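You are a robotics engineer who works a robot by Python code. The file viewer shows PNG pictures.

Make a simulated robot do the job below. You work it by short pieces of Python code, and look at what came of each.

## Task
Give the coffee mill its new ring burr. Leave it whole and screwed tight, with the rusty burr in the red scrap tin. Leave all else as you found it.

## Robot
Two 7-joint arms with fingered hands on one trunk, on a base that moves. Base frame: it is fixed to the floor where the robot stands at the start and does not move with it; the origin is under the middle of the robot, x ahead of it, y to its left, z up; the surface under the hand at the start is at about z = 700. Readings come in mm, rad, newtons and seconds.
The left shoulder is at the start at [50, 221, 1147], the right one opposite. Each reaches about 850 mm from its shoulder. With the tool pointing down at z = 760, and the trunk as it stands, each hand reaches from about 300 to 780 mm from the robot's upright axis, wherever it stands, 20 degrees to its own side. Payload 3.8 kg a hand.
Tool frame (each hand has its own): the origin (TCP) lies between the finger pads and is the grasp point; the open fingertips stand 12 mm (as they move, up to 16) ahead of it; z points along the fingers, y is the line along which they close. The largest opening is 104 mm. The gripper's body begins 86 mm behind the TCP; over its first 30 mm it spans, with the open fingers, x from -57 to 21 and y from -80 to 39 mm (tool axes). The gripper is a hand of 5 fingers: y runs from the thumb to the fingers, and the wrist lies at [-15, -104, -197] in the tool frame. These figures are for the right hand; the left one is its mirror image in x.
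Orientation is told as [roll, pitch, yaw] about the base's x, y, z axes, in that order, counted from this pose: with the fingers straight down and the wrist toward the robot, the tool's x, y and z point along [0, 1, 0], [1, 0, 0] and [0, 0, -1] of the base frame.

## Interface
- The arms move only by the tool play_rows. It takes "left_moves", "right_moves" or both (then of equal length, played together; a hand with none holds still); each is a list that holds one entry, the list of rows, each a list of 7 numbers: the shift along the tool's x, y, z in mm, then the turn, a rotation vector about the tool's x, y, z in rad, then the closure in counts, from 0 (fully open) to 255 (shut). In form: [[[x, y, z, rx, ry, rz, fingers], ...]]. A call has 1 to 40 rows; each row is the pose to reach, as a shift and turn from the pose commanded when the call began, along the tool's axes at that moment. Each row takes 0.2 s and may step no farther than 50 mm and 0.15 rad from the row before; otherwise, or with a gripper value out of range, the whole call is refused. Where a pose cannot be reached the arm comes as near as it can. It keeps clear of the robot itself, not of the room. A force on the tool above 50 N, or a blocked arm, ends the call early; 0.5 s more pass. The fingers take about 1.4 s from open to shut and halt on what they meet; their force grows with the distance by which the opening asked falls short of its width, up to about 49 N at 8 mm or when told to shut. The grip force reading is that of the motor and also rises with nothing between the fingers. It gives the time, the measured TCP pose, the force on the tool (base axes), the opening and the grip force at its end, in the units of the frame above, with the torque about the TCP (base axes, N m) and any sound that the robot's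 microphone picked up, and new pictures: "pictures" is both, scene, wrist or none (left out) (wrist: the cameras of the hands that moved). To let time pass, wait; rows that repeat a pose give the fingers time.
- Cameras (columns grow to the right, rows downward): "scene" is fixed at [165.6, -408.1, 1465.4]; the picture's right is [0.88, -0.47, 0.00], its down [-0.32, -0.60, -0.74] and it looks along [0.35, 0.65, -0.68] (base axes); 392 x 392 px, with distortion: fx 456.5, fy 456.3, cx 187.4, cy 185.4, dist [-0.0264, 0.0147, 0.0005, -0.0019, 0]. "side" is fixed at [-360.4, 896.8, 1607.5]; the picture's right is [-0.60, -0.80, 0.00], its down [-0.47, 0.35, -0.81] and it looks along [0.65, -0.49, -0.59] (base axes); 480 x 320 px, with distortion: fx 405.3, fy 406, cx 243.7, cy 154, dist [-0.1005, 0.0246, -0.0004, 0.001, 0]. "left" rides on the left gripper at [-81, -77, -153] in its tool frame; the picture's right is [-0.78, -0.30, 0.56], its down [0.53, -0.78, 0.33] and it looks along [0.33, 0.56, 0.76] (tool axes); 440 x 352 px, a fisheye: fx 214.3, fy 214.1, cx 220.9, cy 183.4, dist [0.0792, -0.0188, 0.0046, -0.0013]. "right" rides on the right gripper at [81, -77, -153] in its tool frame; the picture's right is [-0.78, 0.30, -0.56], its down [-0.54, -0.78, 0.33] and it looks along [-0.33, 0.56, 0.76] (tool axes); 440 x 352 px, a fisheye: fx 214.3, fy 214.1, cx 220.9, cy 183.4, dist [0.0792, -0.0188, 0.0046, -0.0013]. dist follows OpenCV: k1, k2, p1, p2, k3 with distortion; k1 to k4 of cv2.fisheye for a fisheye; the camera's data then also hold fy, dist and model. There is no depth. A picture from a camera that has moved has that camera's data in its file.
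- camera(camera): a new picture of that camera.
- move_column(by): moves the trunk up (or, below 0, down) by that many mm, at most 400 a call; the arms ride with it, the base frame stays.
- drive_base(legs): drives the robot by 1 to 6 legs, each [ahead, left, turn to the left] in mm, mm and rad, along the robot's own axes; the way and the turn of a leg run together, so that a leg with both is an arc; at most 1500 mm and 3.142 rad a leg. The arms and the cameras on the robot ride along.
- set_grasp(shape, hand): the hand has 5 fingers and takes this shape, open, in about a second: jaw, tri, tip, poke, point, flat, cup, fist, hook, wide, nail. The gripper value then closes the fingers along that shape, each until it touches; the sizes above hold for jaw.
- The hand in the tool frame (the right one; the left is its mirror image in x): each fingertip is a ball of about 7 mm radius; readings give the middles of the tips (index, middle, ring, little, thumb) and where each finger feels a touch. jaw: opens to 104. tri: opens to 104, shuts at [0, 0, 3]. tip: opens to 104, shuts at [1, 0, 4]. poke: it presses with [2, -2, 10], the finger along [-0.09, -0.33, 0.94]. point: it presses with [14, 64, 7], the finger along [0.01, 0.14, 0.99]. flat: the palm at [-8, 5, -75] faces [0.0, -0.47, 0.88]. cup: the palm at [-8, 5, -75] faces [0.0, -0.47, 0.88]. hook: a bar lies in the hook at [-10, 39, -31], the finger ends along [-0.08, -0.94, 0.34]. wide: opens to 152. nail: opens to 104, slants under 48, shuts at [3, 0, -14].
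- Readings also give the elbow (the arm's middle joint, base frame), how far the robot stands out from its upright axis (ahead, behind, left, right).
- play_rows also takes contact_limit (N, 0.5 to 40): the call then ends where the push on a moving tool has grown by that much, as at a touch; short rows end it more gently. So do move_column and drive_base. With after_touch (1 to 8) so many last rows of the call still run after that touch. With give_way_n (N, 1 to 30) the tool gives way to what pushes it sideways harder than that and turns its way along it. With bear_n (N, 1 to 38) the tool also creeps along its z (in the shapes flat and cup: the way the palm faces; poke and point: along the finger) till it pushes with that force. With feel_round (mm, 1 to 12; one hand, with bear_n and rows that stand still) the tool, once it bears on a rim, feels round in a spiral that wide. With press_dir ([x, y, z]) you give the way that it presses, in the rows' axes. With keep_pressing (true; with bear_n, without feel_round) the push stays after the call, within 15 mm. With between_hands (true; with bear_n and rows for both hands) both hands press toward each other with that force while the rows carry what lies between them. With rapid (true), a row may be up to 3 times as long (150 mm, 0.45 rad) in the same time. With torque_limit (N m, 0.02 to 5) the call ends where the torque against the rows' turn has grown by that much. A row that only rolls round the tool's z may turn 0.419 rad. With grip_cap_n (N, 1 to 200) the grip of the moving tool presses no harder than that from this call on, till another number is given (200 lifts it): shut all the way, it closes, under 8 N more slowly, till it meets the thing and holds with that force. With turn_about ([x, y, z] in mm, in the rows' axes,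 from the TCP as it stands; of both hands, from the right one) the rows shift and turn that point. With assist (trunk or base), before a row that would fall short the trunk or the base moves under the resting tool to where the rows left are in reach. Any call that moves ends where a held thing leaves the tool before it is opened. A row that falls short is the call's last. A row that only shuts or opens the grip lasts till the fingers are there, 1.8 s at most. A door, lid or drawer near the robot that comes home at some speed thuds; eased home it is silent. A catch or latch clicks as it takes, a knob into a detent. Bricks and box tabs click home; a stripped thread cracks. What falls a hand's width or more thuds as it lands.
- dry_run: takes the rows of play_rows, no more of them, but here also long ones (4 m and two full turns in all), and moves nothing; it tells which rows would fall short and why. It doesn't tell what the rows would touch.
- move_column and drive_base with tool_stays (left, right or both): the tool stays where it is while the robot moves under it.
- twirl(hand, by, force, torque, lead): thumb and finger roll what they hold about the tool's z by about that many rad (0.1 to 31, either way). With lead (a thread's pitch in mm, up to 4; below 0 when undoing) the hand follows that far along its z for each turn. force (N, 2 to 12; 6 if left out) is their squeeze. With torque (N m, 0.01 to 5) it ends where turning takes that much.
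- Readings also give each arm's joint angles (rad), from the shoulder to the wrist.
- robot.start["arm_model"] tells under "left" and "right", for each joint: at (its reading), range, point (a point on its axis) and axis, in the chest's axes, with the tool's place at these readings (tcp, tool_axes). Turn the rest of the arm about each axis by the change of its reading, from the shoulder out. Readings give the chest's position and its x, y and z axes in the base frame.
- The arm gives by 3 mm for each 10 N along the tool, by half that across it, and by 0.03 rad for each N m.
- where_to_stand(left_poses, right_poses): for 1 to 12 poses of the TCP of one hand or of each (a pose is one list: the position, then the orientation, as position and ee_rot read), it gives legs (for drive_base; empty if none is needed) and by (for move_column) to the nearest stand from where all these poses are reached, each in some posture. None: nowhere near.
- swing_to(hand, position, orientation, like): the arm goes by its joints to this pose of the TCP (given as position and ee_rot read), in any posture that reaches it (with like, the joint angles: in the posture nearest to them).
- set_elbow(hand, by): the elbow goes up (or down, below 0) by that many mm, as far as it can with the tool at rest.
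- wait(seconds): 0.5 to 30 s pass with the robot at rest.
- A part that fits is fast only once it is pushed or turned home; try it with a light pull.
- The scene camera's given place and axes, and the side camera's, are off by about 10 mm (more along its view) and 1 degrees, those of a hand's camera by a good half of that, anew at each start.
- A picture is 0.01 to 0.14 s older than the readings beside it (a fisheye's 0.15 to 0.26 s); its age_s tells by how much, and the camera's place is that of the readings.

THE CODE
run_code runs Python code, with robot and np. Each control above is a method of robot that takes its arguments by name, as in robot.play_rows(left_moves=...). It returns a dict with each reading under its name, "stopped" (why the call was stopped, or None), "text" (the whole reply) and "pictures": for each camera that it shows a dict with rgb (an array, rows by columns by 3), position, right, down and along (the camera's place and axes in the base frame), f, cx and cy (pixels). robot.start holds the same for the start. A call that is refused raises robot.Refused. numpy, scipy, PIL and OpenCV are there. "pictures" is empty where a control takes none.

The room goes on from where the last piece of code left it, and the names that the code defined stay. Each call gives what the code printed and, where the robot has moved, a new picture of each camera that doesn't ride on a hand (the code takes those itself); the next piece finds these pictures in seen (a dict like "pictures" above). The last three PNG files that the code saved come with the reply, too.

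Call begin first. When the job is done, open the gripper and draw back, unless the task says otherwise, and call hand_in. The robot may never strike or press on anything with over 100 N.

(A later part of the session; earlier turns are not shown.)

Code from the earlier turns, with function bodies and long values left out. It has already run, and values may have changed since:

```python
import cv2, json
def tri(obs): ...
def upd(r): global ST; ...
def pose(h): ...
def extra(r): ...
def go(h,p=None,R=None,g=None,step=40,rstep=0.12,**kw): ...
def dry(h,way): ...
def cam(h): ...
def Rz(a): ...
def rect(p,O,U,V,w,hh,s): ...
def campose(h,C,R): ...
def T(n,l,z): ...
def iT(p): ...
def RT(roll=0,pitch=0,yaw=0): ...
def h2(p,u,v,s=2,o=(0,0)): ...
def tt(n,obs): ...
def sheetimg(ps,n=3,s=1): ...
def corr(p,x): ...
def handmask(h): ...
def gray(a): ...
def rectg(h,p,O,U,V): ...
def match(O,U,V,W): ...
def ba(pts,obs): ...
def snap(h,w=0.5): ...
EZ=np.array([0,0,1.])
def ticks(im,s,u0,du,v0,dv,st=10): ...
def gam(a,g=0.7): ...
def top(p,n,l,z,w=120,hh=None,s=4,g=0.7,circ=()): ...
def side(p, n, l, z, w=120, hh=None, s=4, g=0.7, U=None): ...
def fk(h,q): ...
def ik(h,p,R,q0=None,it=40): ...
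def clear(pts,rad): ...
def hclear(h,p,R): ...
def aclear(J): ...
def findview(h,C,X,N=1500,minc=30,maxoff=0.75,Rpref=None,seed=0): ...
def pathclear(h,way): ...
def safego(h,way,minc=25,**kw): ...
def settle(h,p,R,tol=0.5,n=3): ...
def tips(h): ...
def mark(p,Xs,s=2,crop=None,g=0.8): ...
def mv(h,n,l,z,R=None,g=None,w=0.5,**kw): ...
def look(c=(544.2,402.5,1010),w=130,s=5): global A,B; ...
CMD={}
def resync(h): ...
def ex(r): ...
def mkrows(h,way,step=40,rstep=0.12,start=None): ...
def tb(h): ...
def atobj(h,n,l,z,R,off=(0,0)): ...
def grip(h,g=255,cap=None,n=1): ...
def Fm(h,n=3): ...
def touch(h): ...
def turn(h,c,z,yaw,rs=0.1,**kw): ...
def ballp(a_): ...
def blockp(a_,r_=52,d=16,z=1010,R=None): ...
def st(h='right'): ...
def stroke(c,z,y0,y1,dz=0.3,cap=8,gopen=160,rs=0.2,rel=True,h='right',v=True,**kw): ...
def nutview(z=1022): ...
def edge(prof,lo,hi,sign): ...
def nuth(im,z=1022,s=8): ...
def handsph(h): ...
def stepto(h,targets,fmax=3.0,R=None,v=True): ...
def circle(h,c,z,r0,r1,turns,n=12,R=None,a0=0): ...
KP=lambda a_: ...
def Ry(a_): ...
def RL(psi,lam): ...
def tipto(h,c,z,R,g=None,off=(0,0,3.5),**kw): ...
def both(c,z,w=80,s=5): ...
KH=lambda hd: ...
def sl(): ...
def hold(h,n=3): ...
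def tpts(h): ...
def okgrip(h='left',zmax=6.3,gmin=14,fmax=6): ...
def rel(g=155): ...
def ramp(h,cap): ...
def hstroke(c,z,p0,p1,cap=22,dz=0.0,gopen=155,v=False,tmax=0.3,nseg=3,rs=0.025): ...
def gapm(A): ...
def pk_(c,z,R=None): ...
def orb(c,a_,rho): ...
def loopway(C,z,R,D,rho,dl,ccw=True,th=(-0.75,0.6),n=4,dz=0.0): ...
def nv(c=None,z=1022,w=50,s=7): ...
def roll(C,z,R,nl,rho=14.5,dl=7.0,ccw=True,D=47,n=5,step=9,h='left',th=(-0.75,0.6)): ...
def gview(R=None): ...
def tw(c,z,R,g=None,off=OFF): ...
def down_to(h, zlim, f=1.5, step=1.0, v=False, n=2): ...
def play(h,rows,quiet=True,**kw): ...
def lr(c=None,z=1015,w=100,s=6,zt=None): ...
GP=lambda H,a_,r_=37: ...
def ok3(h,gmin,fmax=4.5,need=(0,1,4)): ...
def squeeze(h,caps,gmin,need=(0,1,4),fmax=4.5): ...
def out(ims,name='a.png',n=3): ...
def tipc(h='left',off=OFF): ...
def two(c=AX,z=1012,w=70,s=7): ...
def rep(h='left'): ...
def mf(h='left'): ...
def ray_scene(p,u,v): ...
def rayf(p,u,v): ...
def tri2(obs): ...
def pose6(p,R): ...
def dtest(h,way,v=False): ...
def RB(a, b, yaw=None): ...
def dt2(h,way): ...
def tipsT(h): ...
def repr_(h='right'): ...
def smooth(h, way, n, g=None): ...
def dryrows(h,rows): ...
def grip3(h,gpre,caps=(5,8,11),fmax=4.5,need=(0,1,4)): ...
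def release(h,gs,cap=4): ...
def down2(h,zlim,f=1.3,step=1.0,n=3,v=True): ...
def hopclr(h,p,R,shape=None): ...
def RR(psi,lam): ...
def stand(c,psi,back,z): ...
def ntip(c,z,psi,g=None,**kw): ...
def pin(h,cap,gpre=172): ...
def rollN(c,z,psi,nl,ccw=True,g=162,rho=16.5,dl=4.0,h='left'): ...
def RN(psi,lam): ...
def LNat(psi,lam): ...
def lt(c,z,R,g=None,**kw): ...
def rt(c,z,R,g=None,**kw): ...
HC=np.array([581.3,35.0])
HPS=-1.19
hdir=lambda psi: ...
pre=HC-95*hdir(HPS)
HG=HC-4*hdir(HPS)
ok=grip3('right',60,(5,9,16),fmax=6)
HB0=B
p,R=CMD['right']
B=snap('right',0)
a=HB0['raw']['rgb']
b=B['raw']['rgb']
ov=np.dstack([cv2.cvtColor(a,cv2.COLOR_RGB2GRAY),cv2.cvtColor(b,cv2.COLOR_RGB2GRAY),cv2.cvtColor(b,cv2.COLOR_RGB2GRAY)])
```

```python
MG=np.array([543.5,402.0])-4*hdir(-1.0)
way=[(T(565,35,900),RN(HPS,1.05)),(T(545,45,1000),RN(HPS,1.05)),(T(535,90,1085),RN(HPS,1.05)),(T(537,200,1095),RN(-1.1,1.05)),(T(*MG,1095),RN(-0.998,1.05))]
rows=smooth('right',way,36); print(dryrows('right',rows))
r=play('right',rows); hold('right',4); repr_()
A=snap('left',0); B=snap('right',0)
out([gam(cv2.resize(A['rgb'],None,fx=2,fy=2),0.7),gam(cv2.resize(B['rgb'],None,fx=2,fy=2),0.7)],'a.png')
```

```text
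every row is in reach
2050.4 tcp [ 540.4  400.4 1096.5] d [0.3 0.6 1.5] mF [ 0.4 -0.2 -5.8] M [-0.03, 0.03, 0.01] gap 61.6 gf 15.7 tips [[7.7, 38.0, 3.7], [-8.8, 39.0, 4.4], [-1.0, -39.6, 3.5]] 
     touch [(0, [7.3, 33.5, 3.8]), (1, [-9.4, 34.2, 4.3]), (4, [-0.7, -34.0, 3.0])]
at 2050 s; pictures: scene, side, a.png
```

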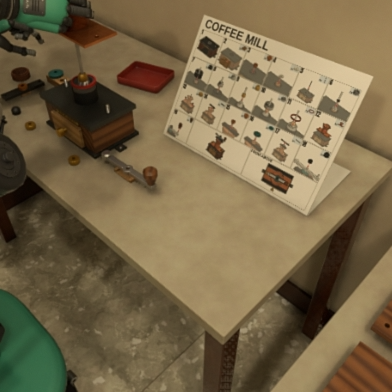

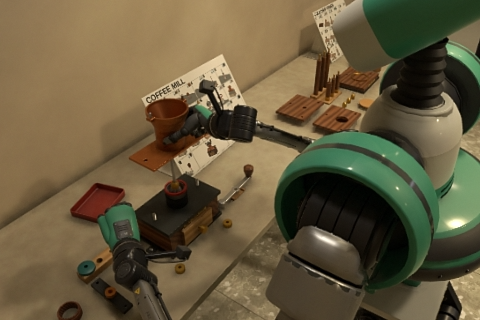

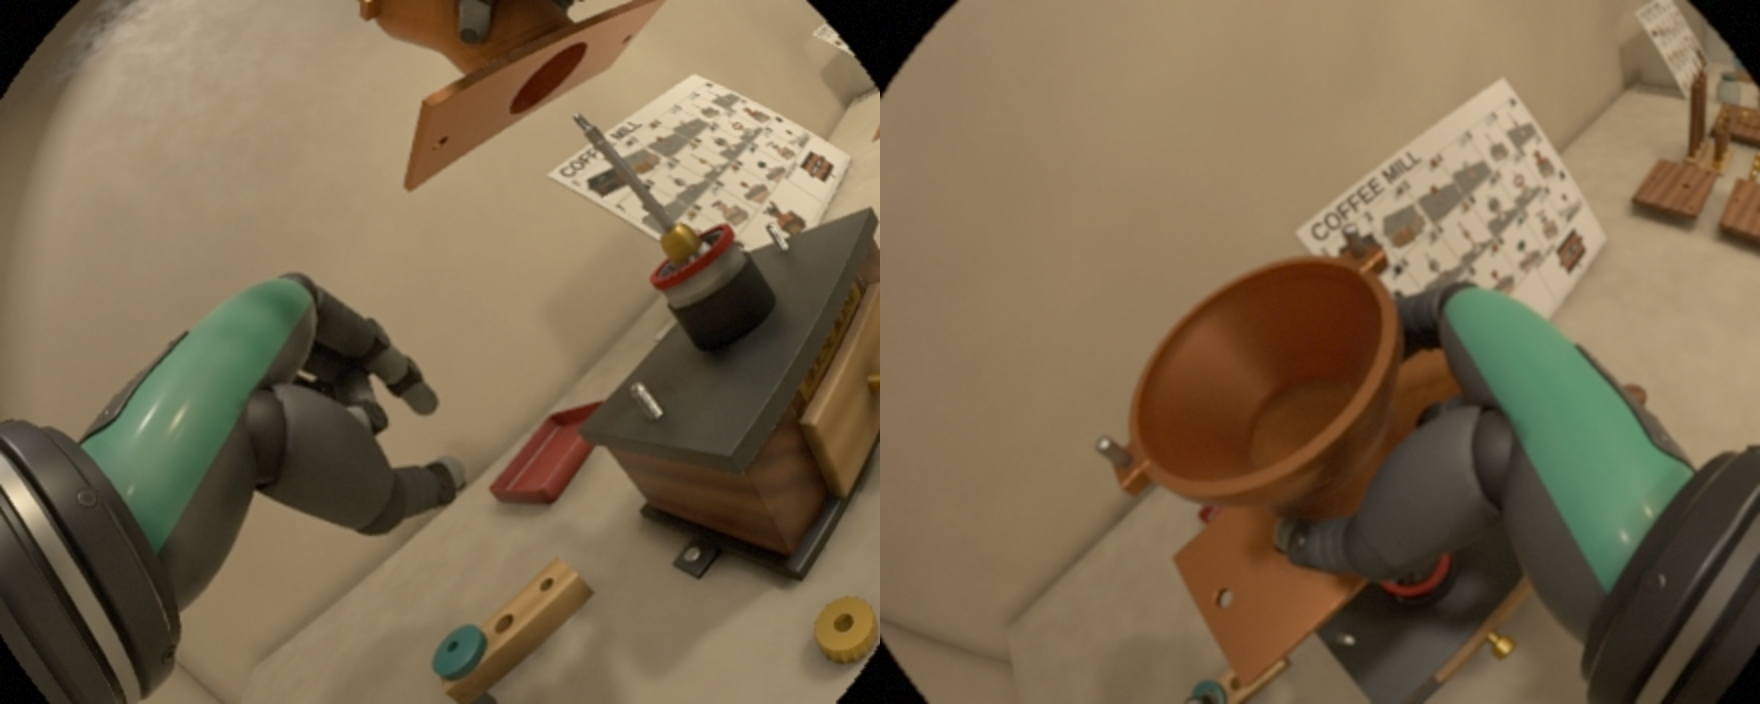

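```python
r=go('right',T(*MG,1060),RN(-0.998,1.05),step=10,contact_limit=3)
if not r.get('stopped'): r=go('right',T(*MG,972),RN(-0.998,1.05),step=10,contact_limit=3)
hold('right',4); repr_()
A=snap('left',0); B=snap('right',0); zt=pose('right')[0][2]-40.2+4.5
print(iT(A['position']),iT(B['position']),zt)
out([gam(cv2.resize(A['rgb'],None,fx=2,fy=2),0.7),gam(cv2.resize(B['rgb'],None,fx=2,fy=2),0.7)],'a.png')
out([top(A,543.5,402,zt,240,120,4,circ=(34,)),top(B,543.5,402,zt,240,120,4,circ=(34,)),top(A,543.5,402,874,240,120,4,circ=(30,)),top(B,543.5,402,874,240,120,4,circ=(30,))],'b.png',2)
```

```text
2057.0 tcp [537.8 400.8 972.6] d [-2.3  1.   0.6] mF [-0.2  0.2 -5.3] M [-0.02, -0.01, -0.02] gap 61.6 gf 15.9 tips [[7.7, 38.0, 3.7], [-8.8, 39.0, 4.4], [-1.0, -39.6, 3.5]] 
     touch [(0, [7.7, 33.7, 3.8]), (1, [-8.6, 33.6, 4.1]), (4, [-1.1, -34.7, 3.4])] 
[348.5 593.  982.9] [ 427.1  414.9 1120.7] 936.9
at 2057 s; pictures: scene, side, a.png, b.png
```

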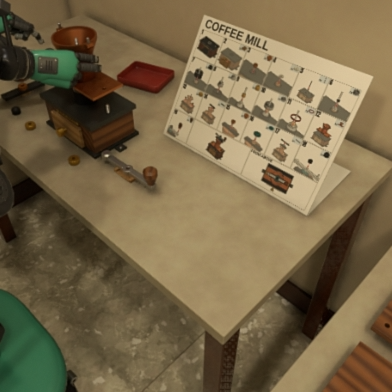

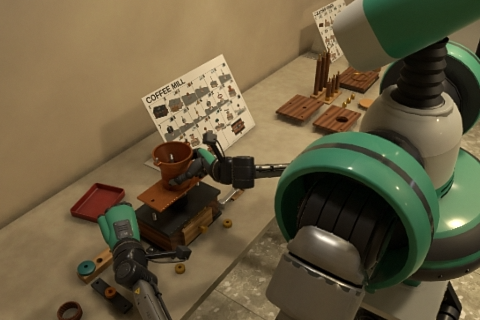

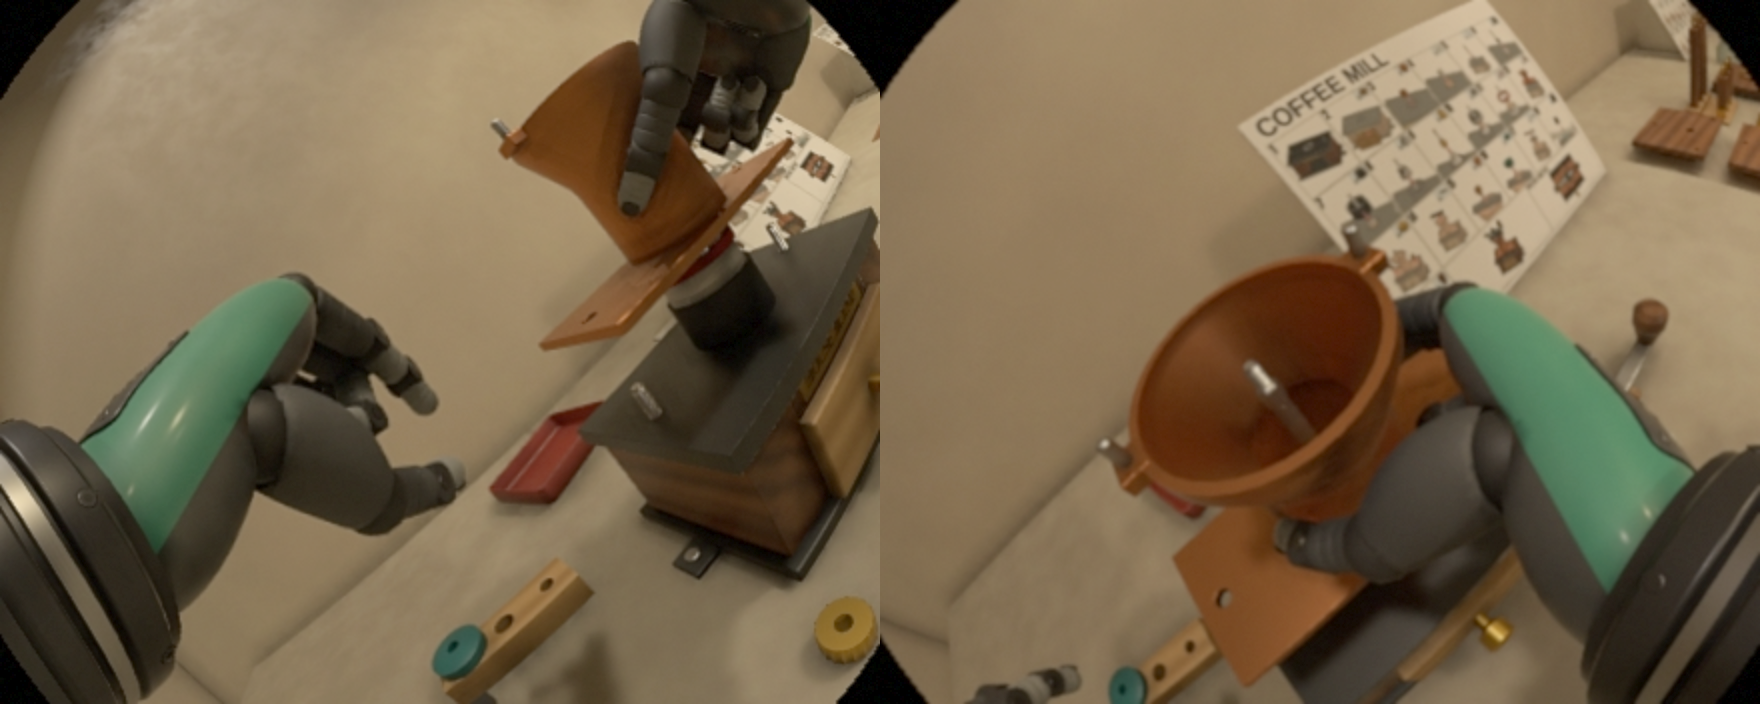

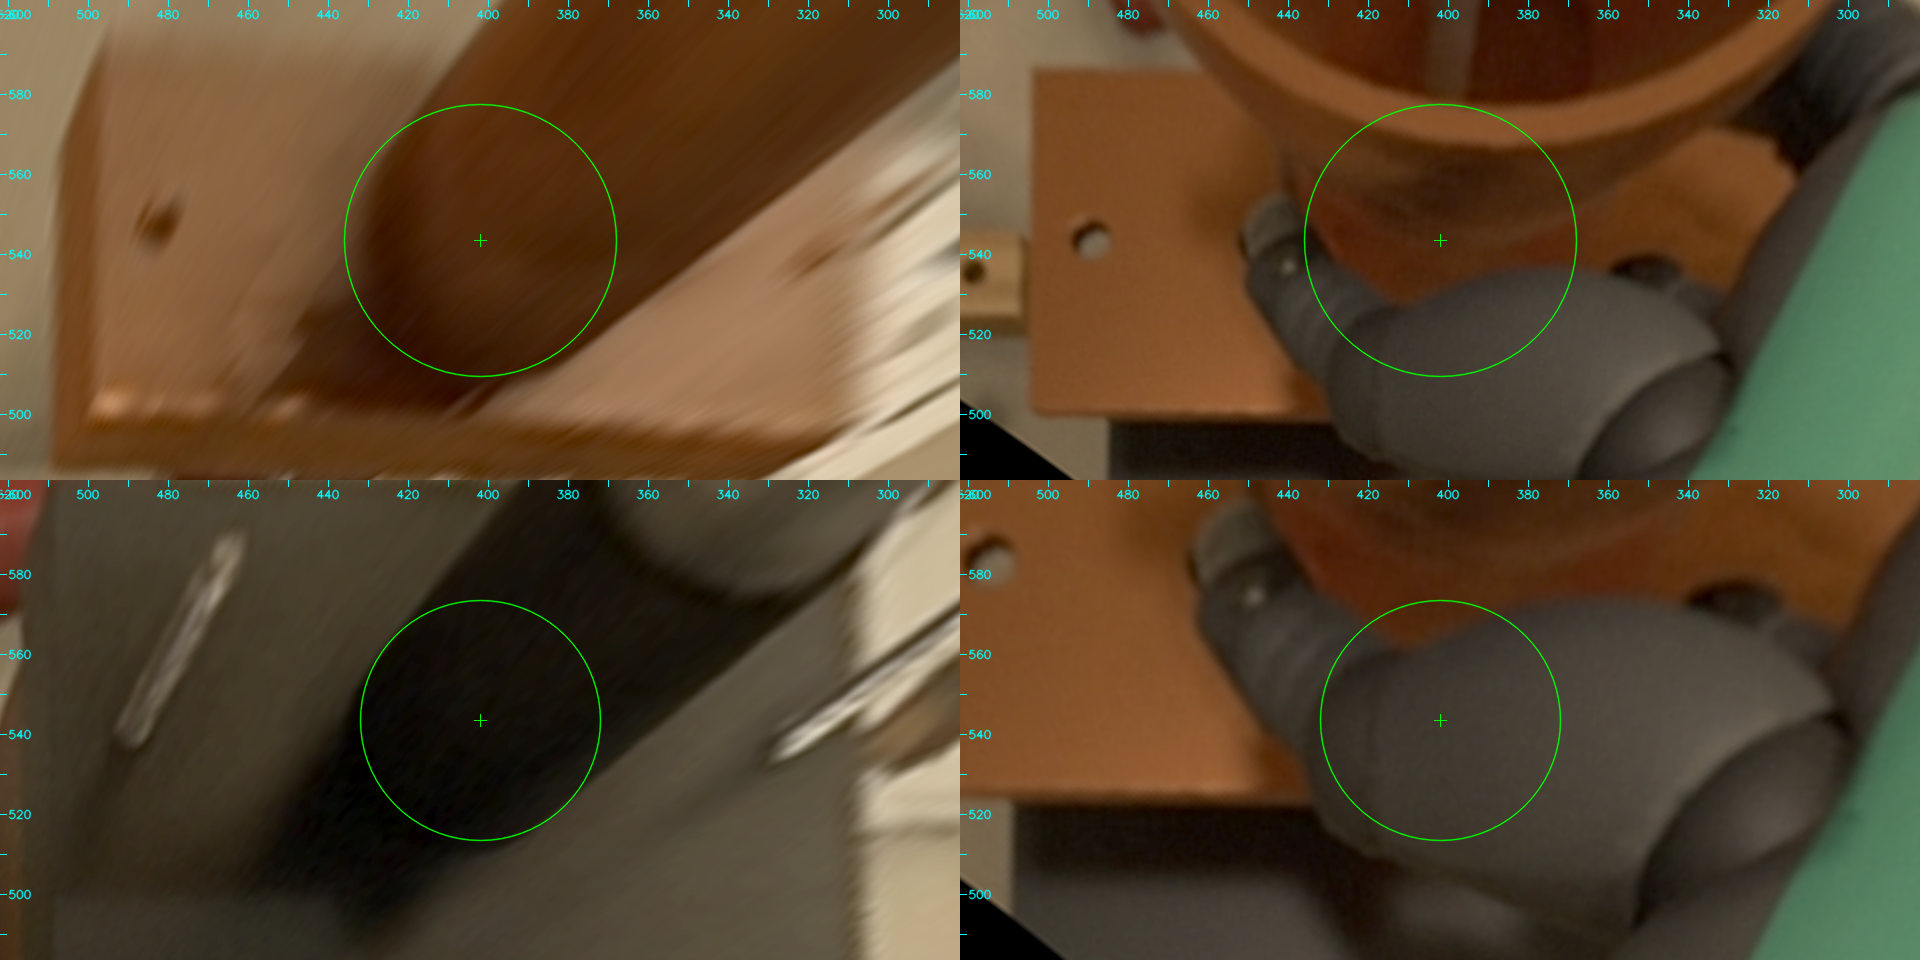

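```python
def vl(im,s,w,xs,col=(0,255,0)):
    for x in xs: cv2.line(im,(int((w/2+x)*s),25),(int((w/2+x)*s),im.shape[0]),col,1)
    return im
i1=vl(side(A,543.5,402,940,120,140,6),6,120,(-34,-30,30,34))
i2=top(B,543.5,402,pose('right')[0][2]-40.2+101,140,140,6,circ=(50,46))
out([i1,i2],'a.png')
```

```text
at 2057 s; pictures: a.png
```

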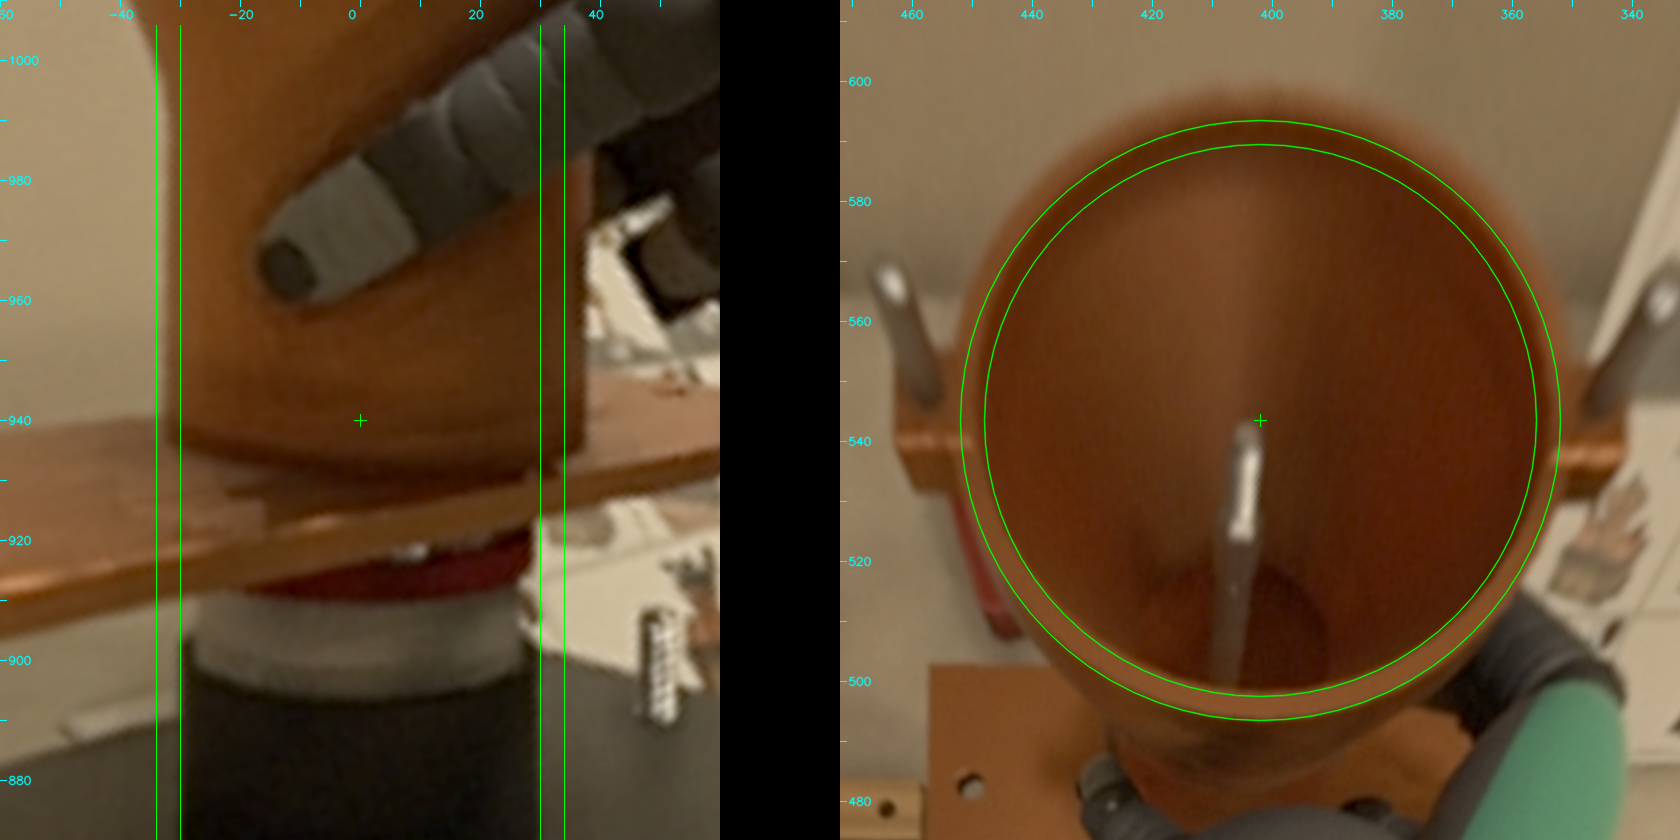

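```python
MG=MG+np.array([2.8,0.8]); HPM=-0.998
go('right',T(*MG,965),RN(HPM,1.05),step=3,contact_limit=3)
hold('right',4); repr_()
def hv(z=930):
    global A,B
    A=snap('left',0); B=snap('right',0); zb=pose('right')[0][2]-40.2
    i1=vl(side(A,543.5,402,z,120,120,6),6,120,(-35,-30,30,35))
    i2=top(B,543.5,402,zb+101,130,120,6,circ=(50,46))
    i3=top(B,543.5,460,zb+4.5,100,120,6)
    out([i1,i2,i3],'a.png')
hv()
```

```text
2059.1 tcp [543.4 401.  965.3] d [0.5 0.4 0.3] mF [-0.1  0.4 -5.7] M [-0.01, 0.0, 0.02] gap 61.6 gf 16.1 tips [[7.7, 38.0, 3.7], [-8.8, 39.0, 4.4], [-1.0, -39.6, 3.5]] 
     touch [(0, [8.5, 34.3, 4.2]), (1, [-9.5, 34.6, 3.6]), (4, [-1.4, -33.7, 4.0])]
at 2059 s; pictures: scene, side
```

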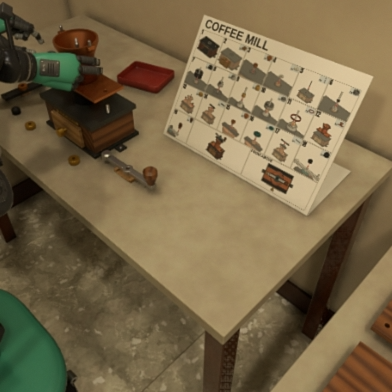

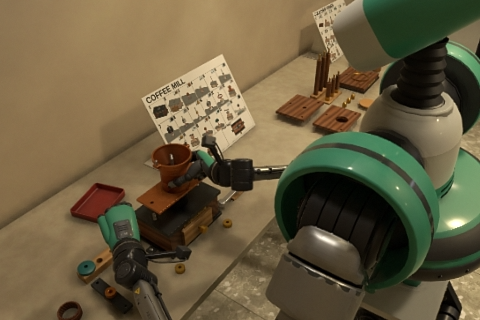

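```python
def hv(z=930):
    global A,B
    A=snap('left',0); B=snap('right',0); zb=pose('right')[0][2]-40.2
    i1=vl(side(A,543.5,402,z,100,120,6),6,100,(-35,-30,30,35))
    i2=top(B,543.5,402,zb+101,130,140,5,circ=(50,46))
    i3=top(B,543.5,460,zb+4.5,100,140,5)
    out([i1,i2,i3],'a.png')
hv()
```

```text
at 2059 s; pictures: a.png
```

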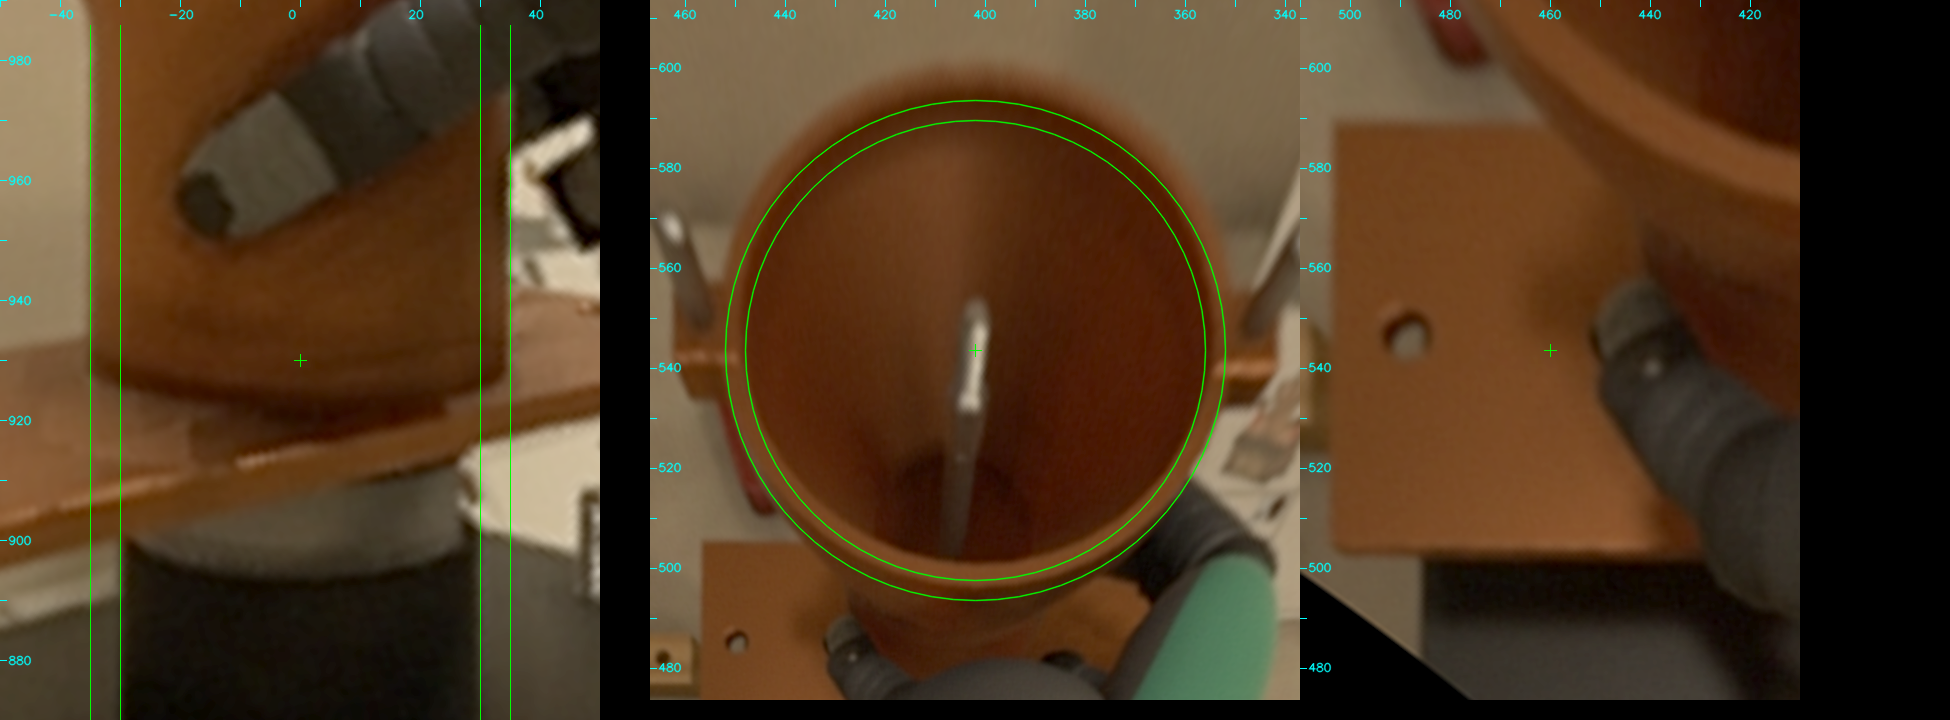

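```python
MG=MG+np.array([-0.7,0.7])
go('right',T(*MG,964.5),RN(HPM,1.05),step=3)
t=down2('right',950,f=1.0,step=1.5,n=2); repr_()
hv(915)
```

```text
touch: cmd z 961.5 F [ 0.3 -0.5 -4.3] F0 -5.61 [(964.1, -5.79), (962.6, -4.33)]
2062.2 tcp [541.1 401.6 962.6] d [-1.1  0.2  1.1] mF [ 0.3 -0.5 -4.3] M [-0.07, -0.03, 0.0] gap 61.6 gf 16.2 tips [[7.7, 38.0, 3.7], [-8.8, 39.0, 4.4], [-1.0, -39.6, 3.5]] 
     touch [(0, [7.2, 34.0, 4.0]), (1, [-9.1, 33.8, 3.8]), (4, [-1.2, -34.3, 3.5])]
at 2062 s; pictures: scene, side, a.png
```

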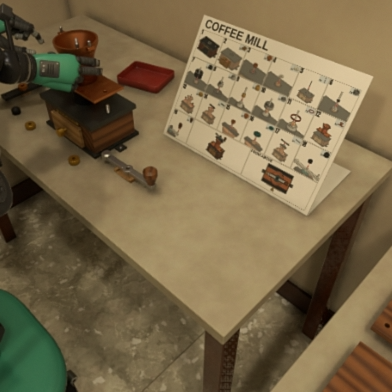

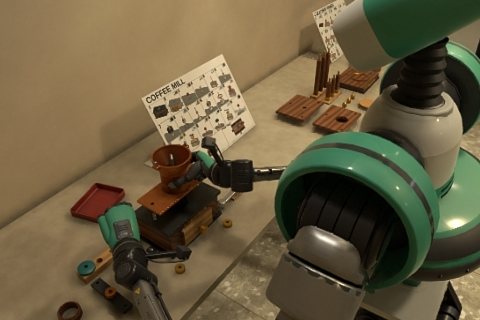

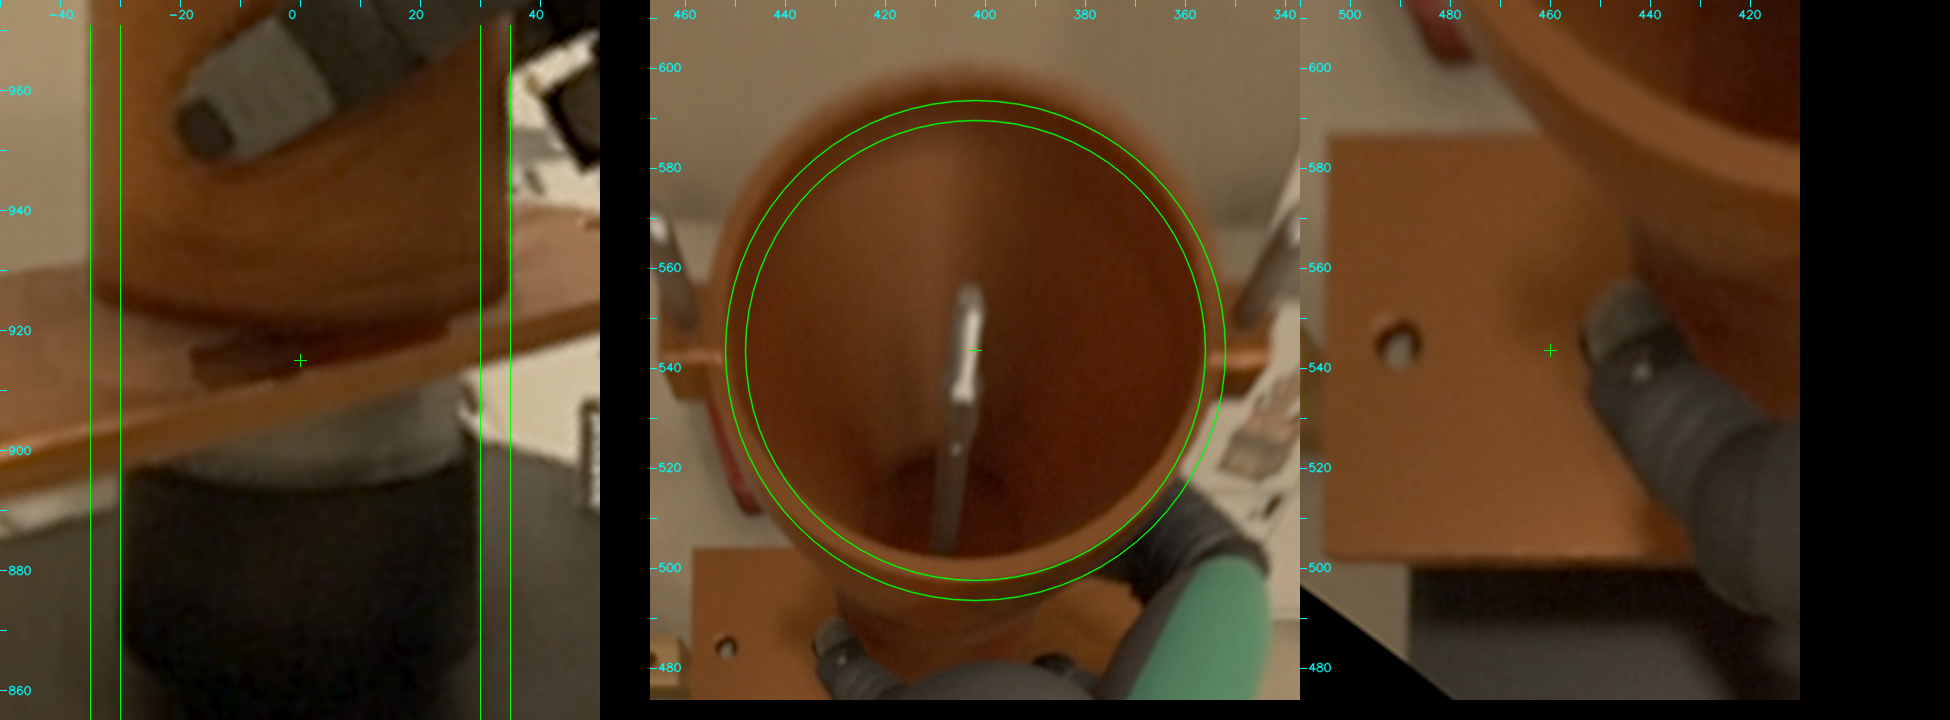

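```python
def avgFM(h,n=6):
    Fs=[];Ms=[]
    for i in range(n):
        r=upd(robot.wait(seconds=0.5)); Fs.append(iT(r[h+'_mean force'] if h+'_mean force' in r else r[h+'_ft_force'])); Ms.append(iT(r[h+'_moment']))
    return np.mean(Fs,0),np.mean(Ms,0),np.std(Ms,0)
F1,M1,s1=avgFM('right')
p,R=CMD['right']; go('right',p+EZ*2.5,R)
F0_,M0_,s0=avgFM('right')
print(F1.round(2).tolist(),M1.round(3).tolist(),s1.round(3).tolist()); print(F0_.round(2).tolist(),M0_.round(3).tolist())
dF=F1-F0_; dM=M1-M0_
print('rl',(dM[0]-0.04*dF[1])/dF[2]*1000,'rn',(-0.04*dF[0]-dM[1])/dF[2]*1000)
```

```text
[0.37, -0.42, -4.58] [-0.072, -0.028, 0.018] [0.011, 0.021, 0.023]
[-0.07, -0.06, -5.5] [-0.017, 0.03, -0.002]
rl -44.3962074123796 rn 43.40767508212139
at 2069 s; pictures: scene, side
```

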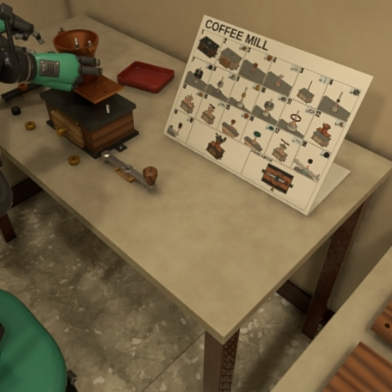

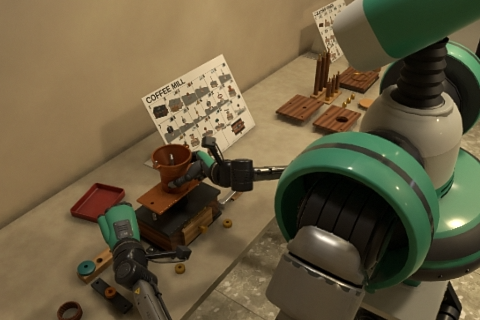

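```python
MG=MG+np.array([0.8,-1.0])
go('right',T(*MG,964.5),RN(HPM,1.05),step=3)
t=down2('right',950,f=1.0,step=1.5,n=2); repr_()
hv(915)
```

```text
no touch 949.5 F0 -5.5 [(956.4, -5.75), (954.9, -5.75), (951.8, -5.76), (951.5, -5.37), (951.0, -5.42)]
2077.7 tcp [542.4 400.1 951. ] d [-0.6 -0.2  1.5] mF [-0.2  0.2 -5.4] M [-0.03, 0.03, -0.01] gap 59.7 gf 15.7 tips [[6.9, 38.1, 4.4], [-8.8, 39.1, 4.4], [-1.0, -39.6, 3.5]] 
     touch [(0, [6.7, 34.4, 4.1]), (1, [-8.8, 34.6, 3.9]), (4, [-1.0, -33.8, 3.3])]
at 2078 s; pictures: scene, side, a.png
```

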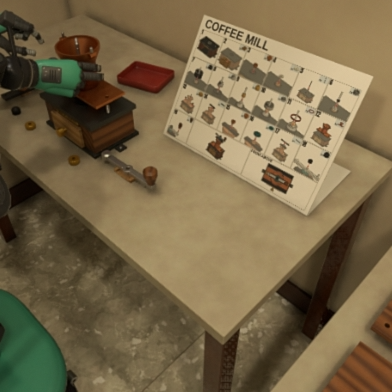

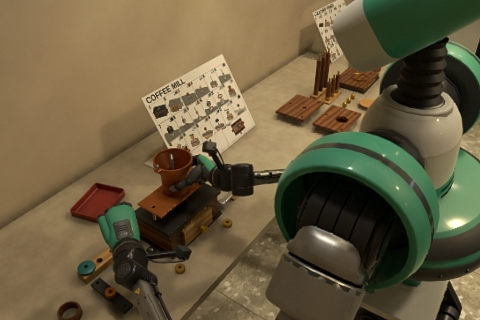

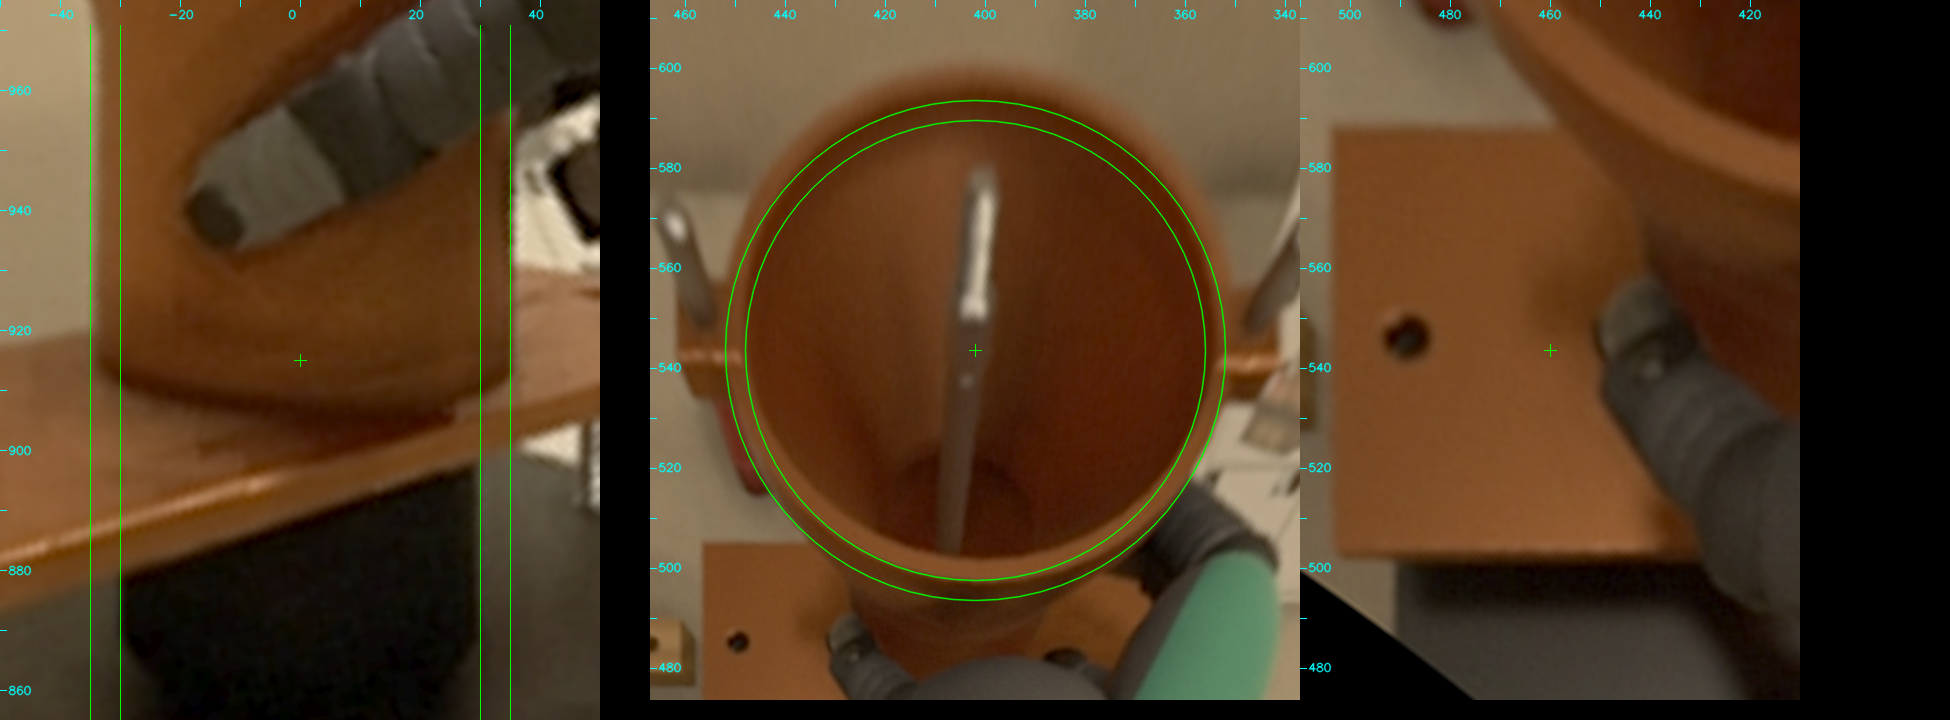

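```python
t=down2('right',935.5,f=1.2,step=2,n=2); repr_()
A=snap('left',0); B=snap('right',0); zb=pose('right')[0][2]-40.2
out([top(B,535,450,zb+4.5,160,130,5),top(B,520,450,874,160,130,5),side(A,544,486.5,890,60,50,12),top(A,543.5,440,zb+4.5,160,130,5)],'a.png',2)
```

```text
no touch 935.5 F0 -5.69 [(943.8, -5.45), (942.7, -5.39), (940.2, -6.01), (939.0, -5.9), (936.7, -5.85)]
2084.0 tcp [543.4 399.9 936.7] d [ 0.4 -0.4  1.2] mF [ 0.4  0.  -5.8] M [-0.01, 0.0, -0.04] gap 61.1 gf 15.3 tips [[7.4, 38.9, 3.8], [-11.1, 38.7, 3.9], [-1.2, -38.7, 3.2]] 
     touch [(0, [7.6, 34.6, 4.1]), (1, [-9.8, 34.7, 3.8]), (4, [0.3, -33.7, 2.7])]
at 2084 s; pictures: scene, side, a.png
```

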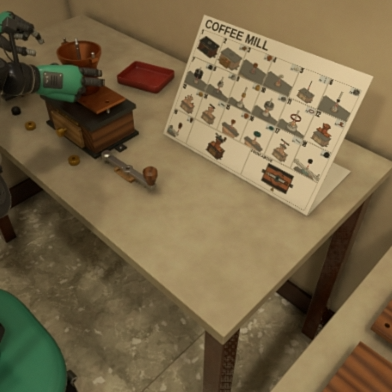

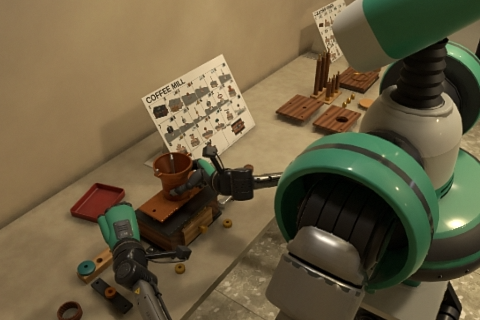

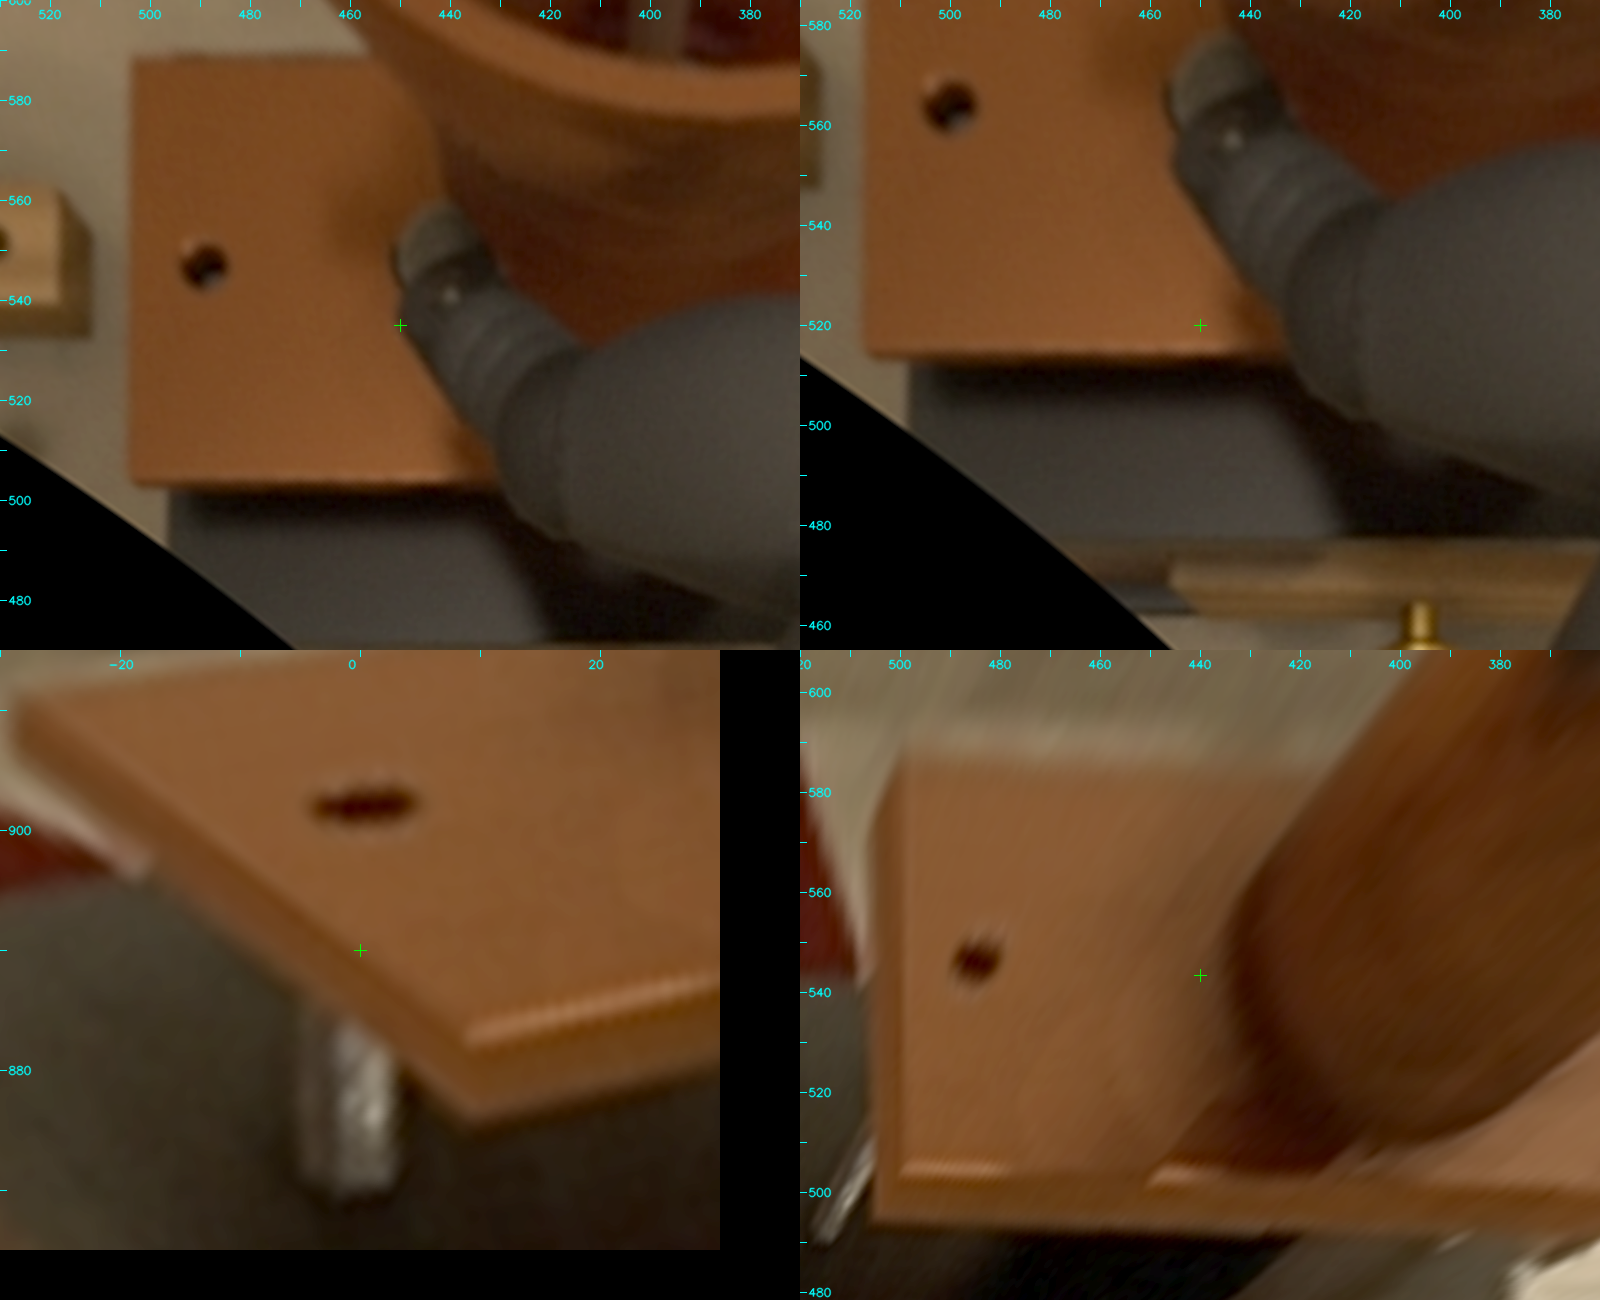

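```python
MG=MG+np.array([0.0,0.7])
go('right',T(*MG,935.5),RN(HPM,1.05),step=3)
t=down2('right',912,f=1.5,step=1.5,n=2); repr_()
def hv2():
    global A,B
    A=snap('left',0); B=snap('right',0); zb=pose('right')[0][2]-40.2
    out([top(B,535,450,zb+4.5,160,130,5),side(A,544,486.5,885,60,50,12)],'a.png',2)
hv2()
```

```text
no touch 911.5 F0 -5.74 [(918.0, -5.1), (919.0, -5.8), (916.3, -4.86), (915.0, -4.45), (913.8, -4.45)]
2097.0 tcp [541.4 399.9 913.8] d [-1.6 -1.1  2.3] mF [ 1.8  0.5 -4.5] M [-0.03, -0.03, -0.07] gap 60.4 gf 16.0 tips [[7.5, 38.9, 4.0], [-8.4, 38.7, 4.6], [-1.1, -38.8, 1.9]] 
     touch [(0, [8.3, 34.4, 4.2]), (1, [-9.2, 34.8, 3.9]), (4, [-0.9, -34.4, 2.8])]
at 2097 s; pictures: scene, side, a.png
```

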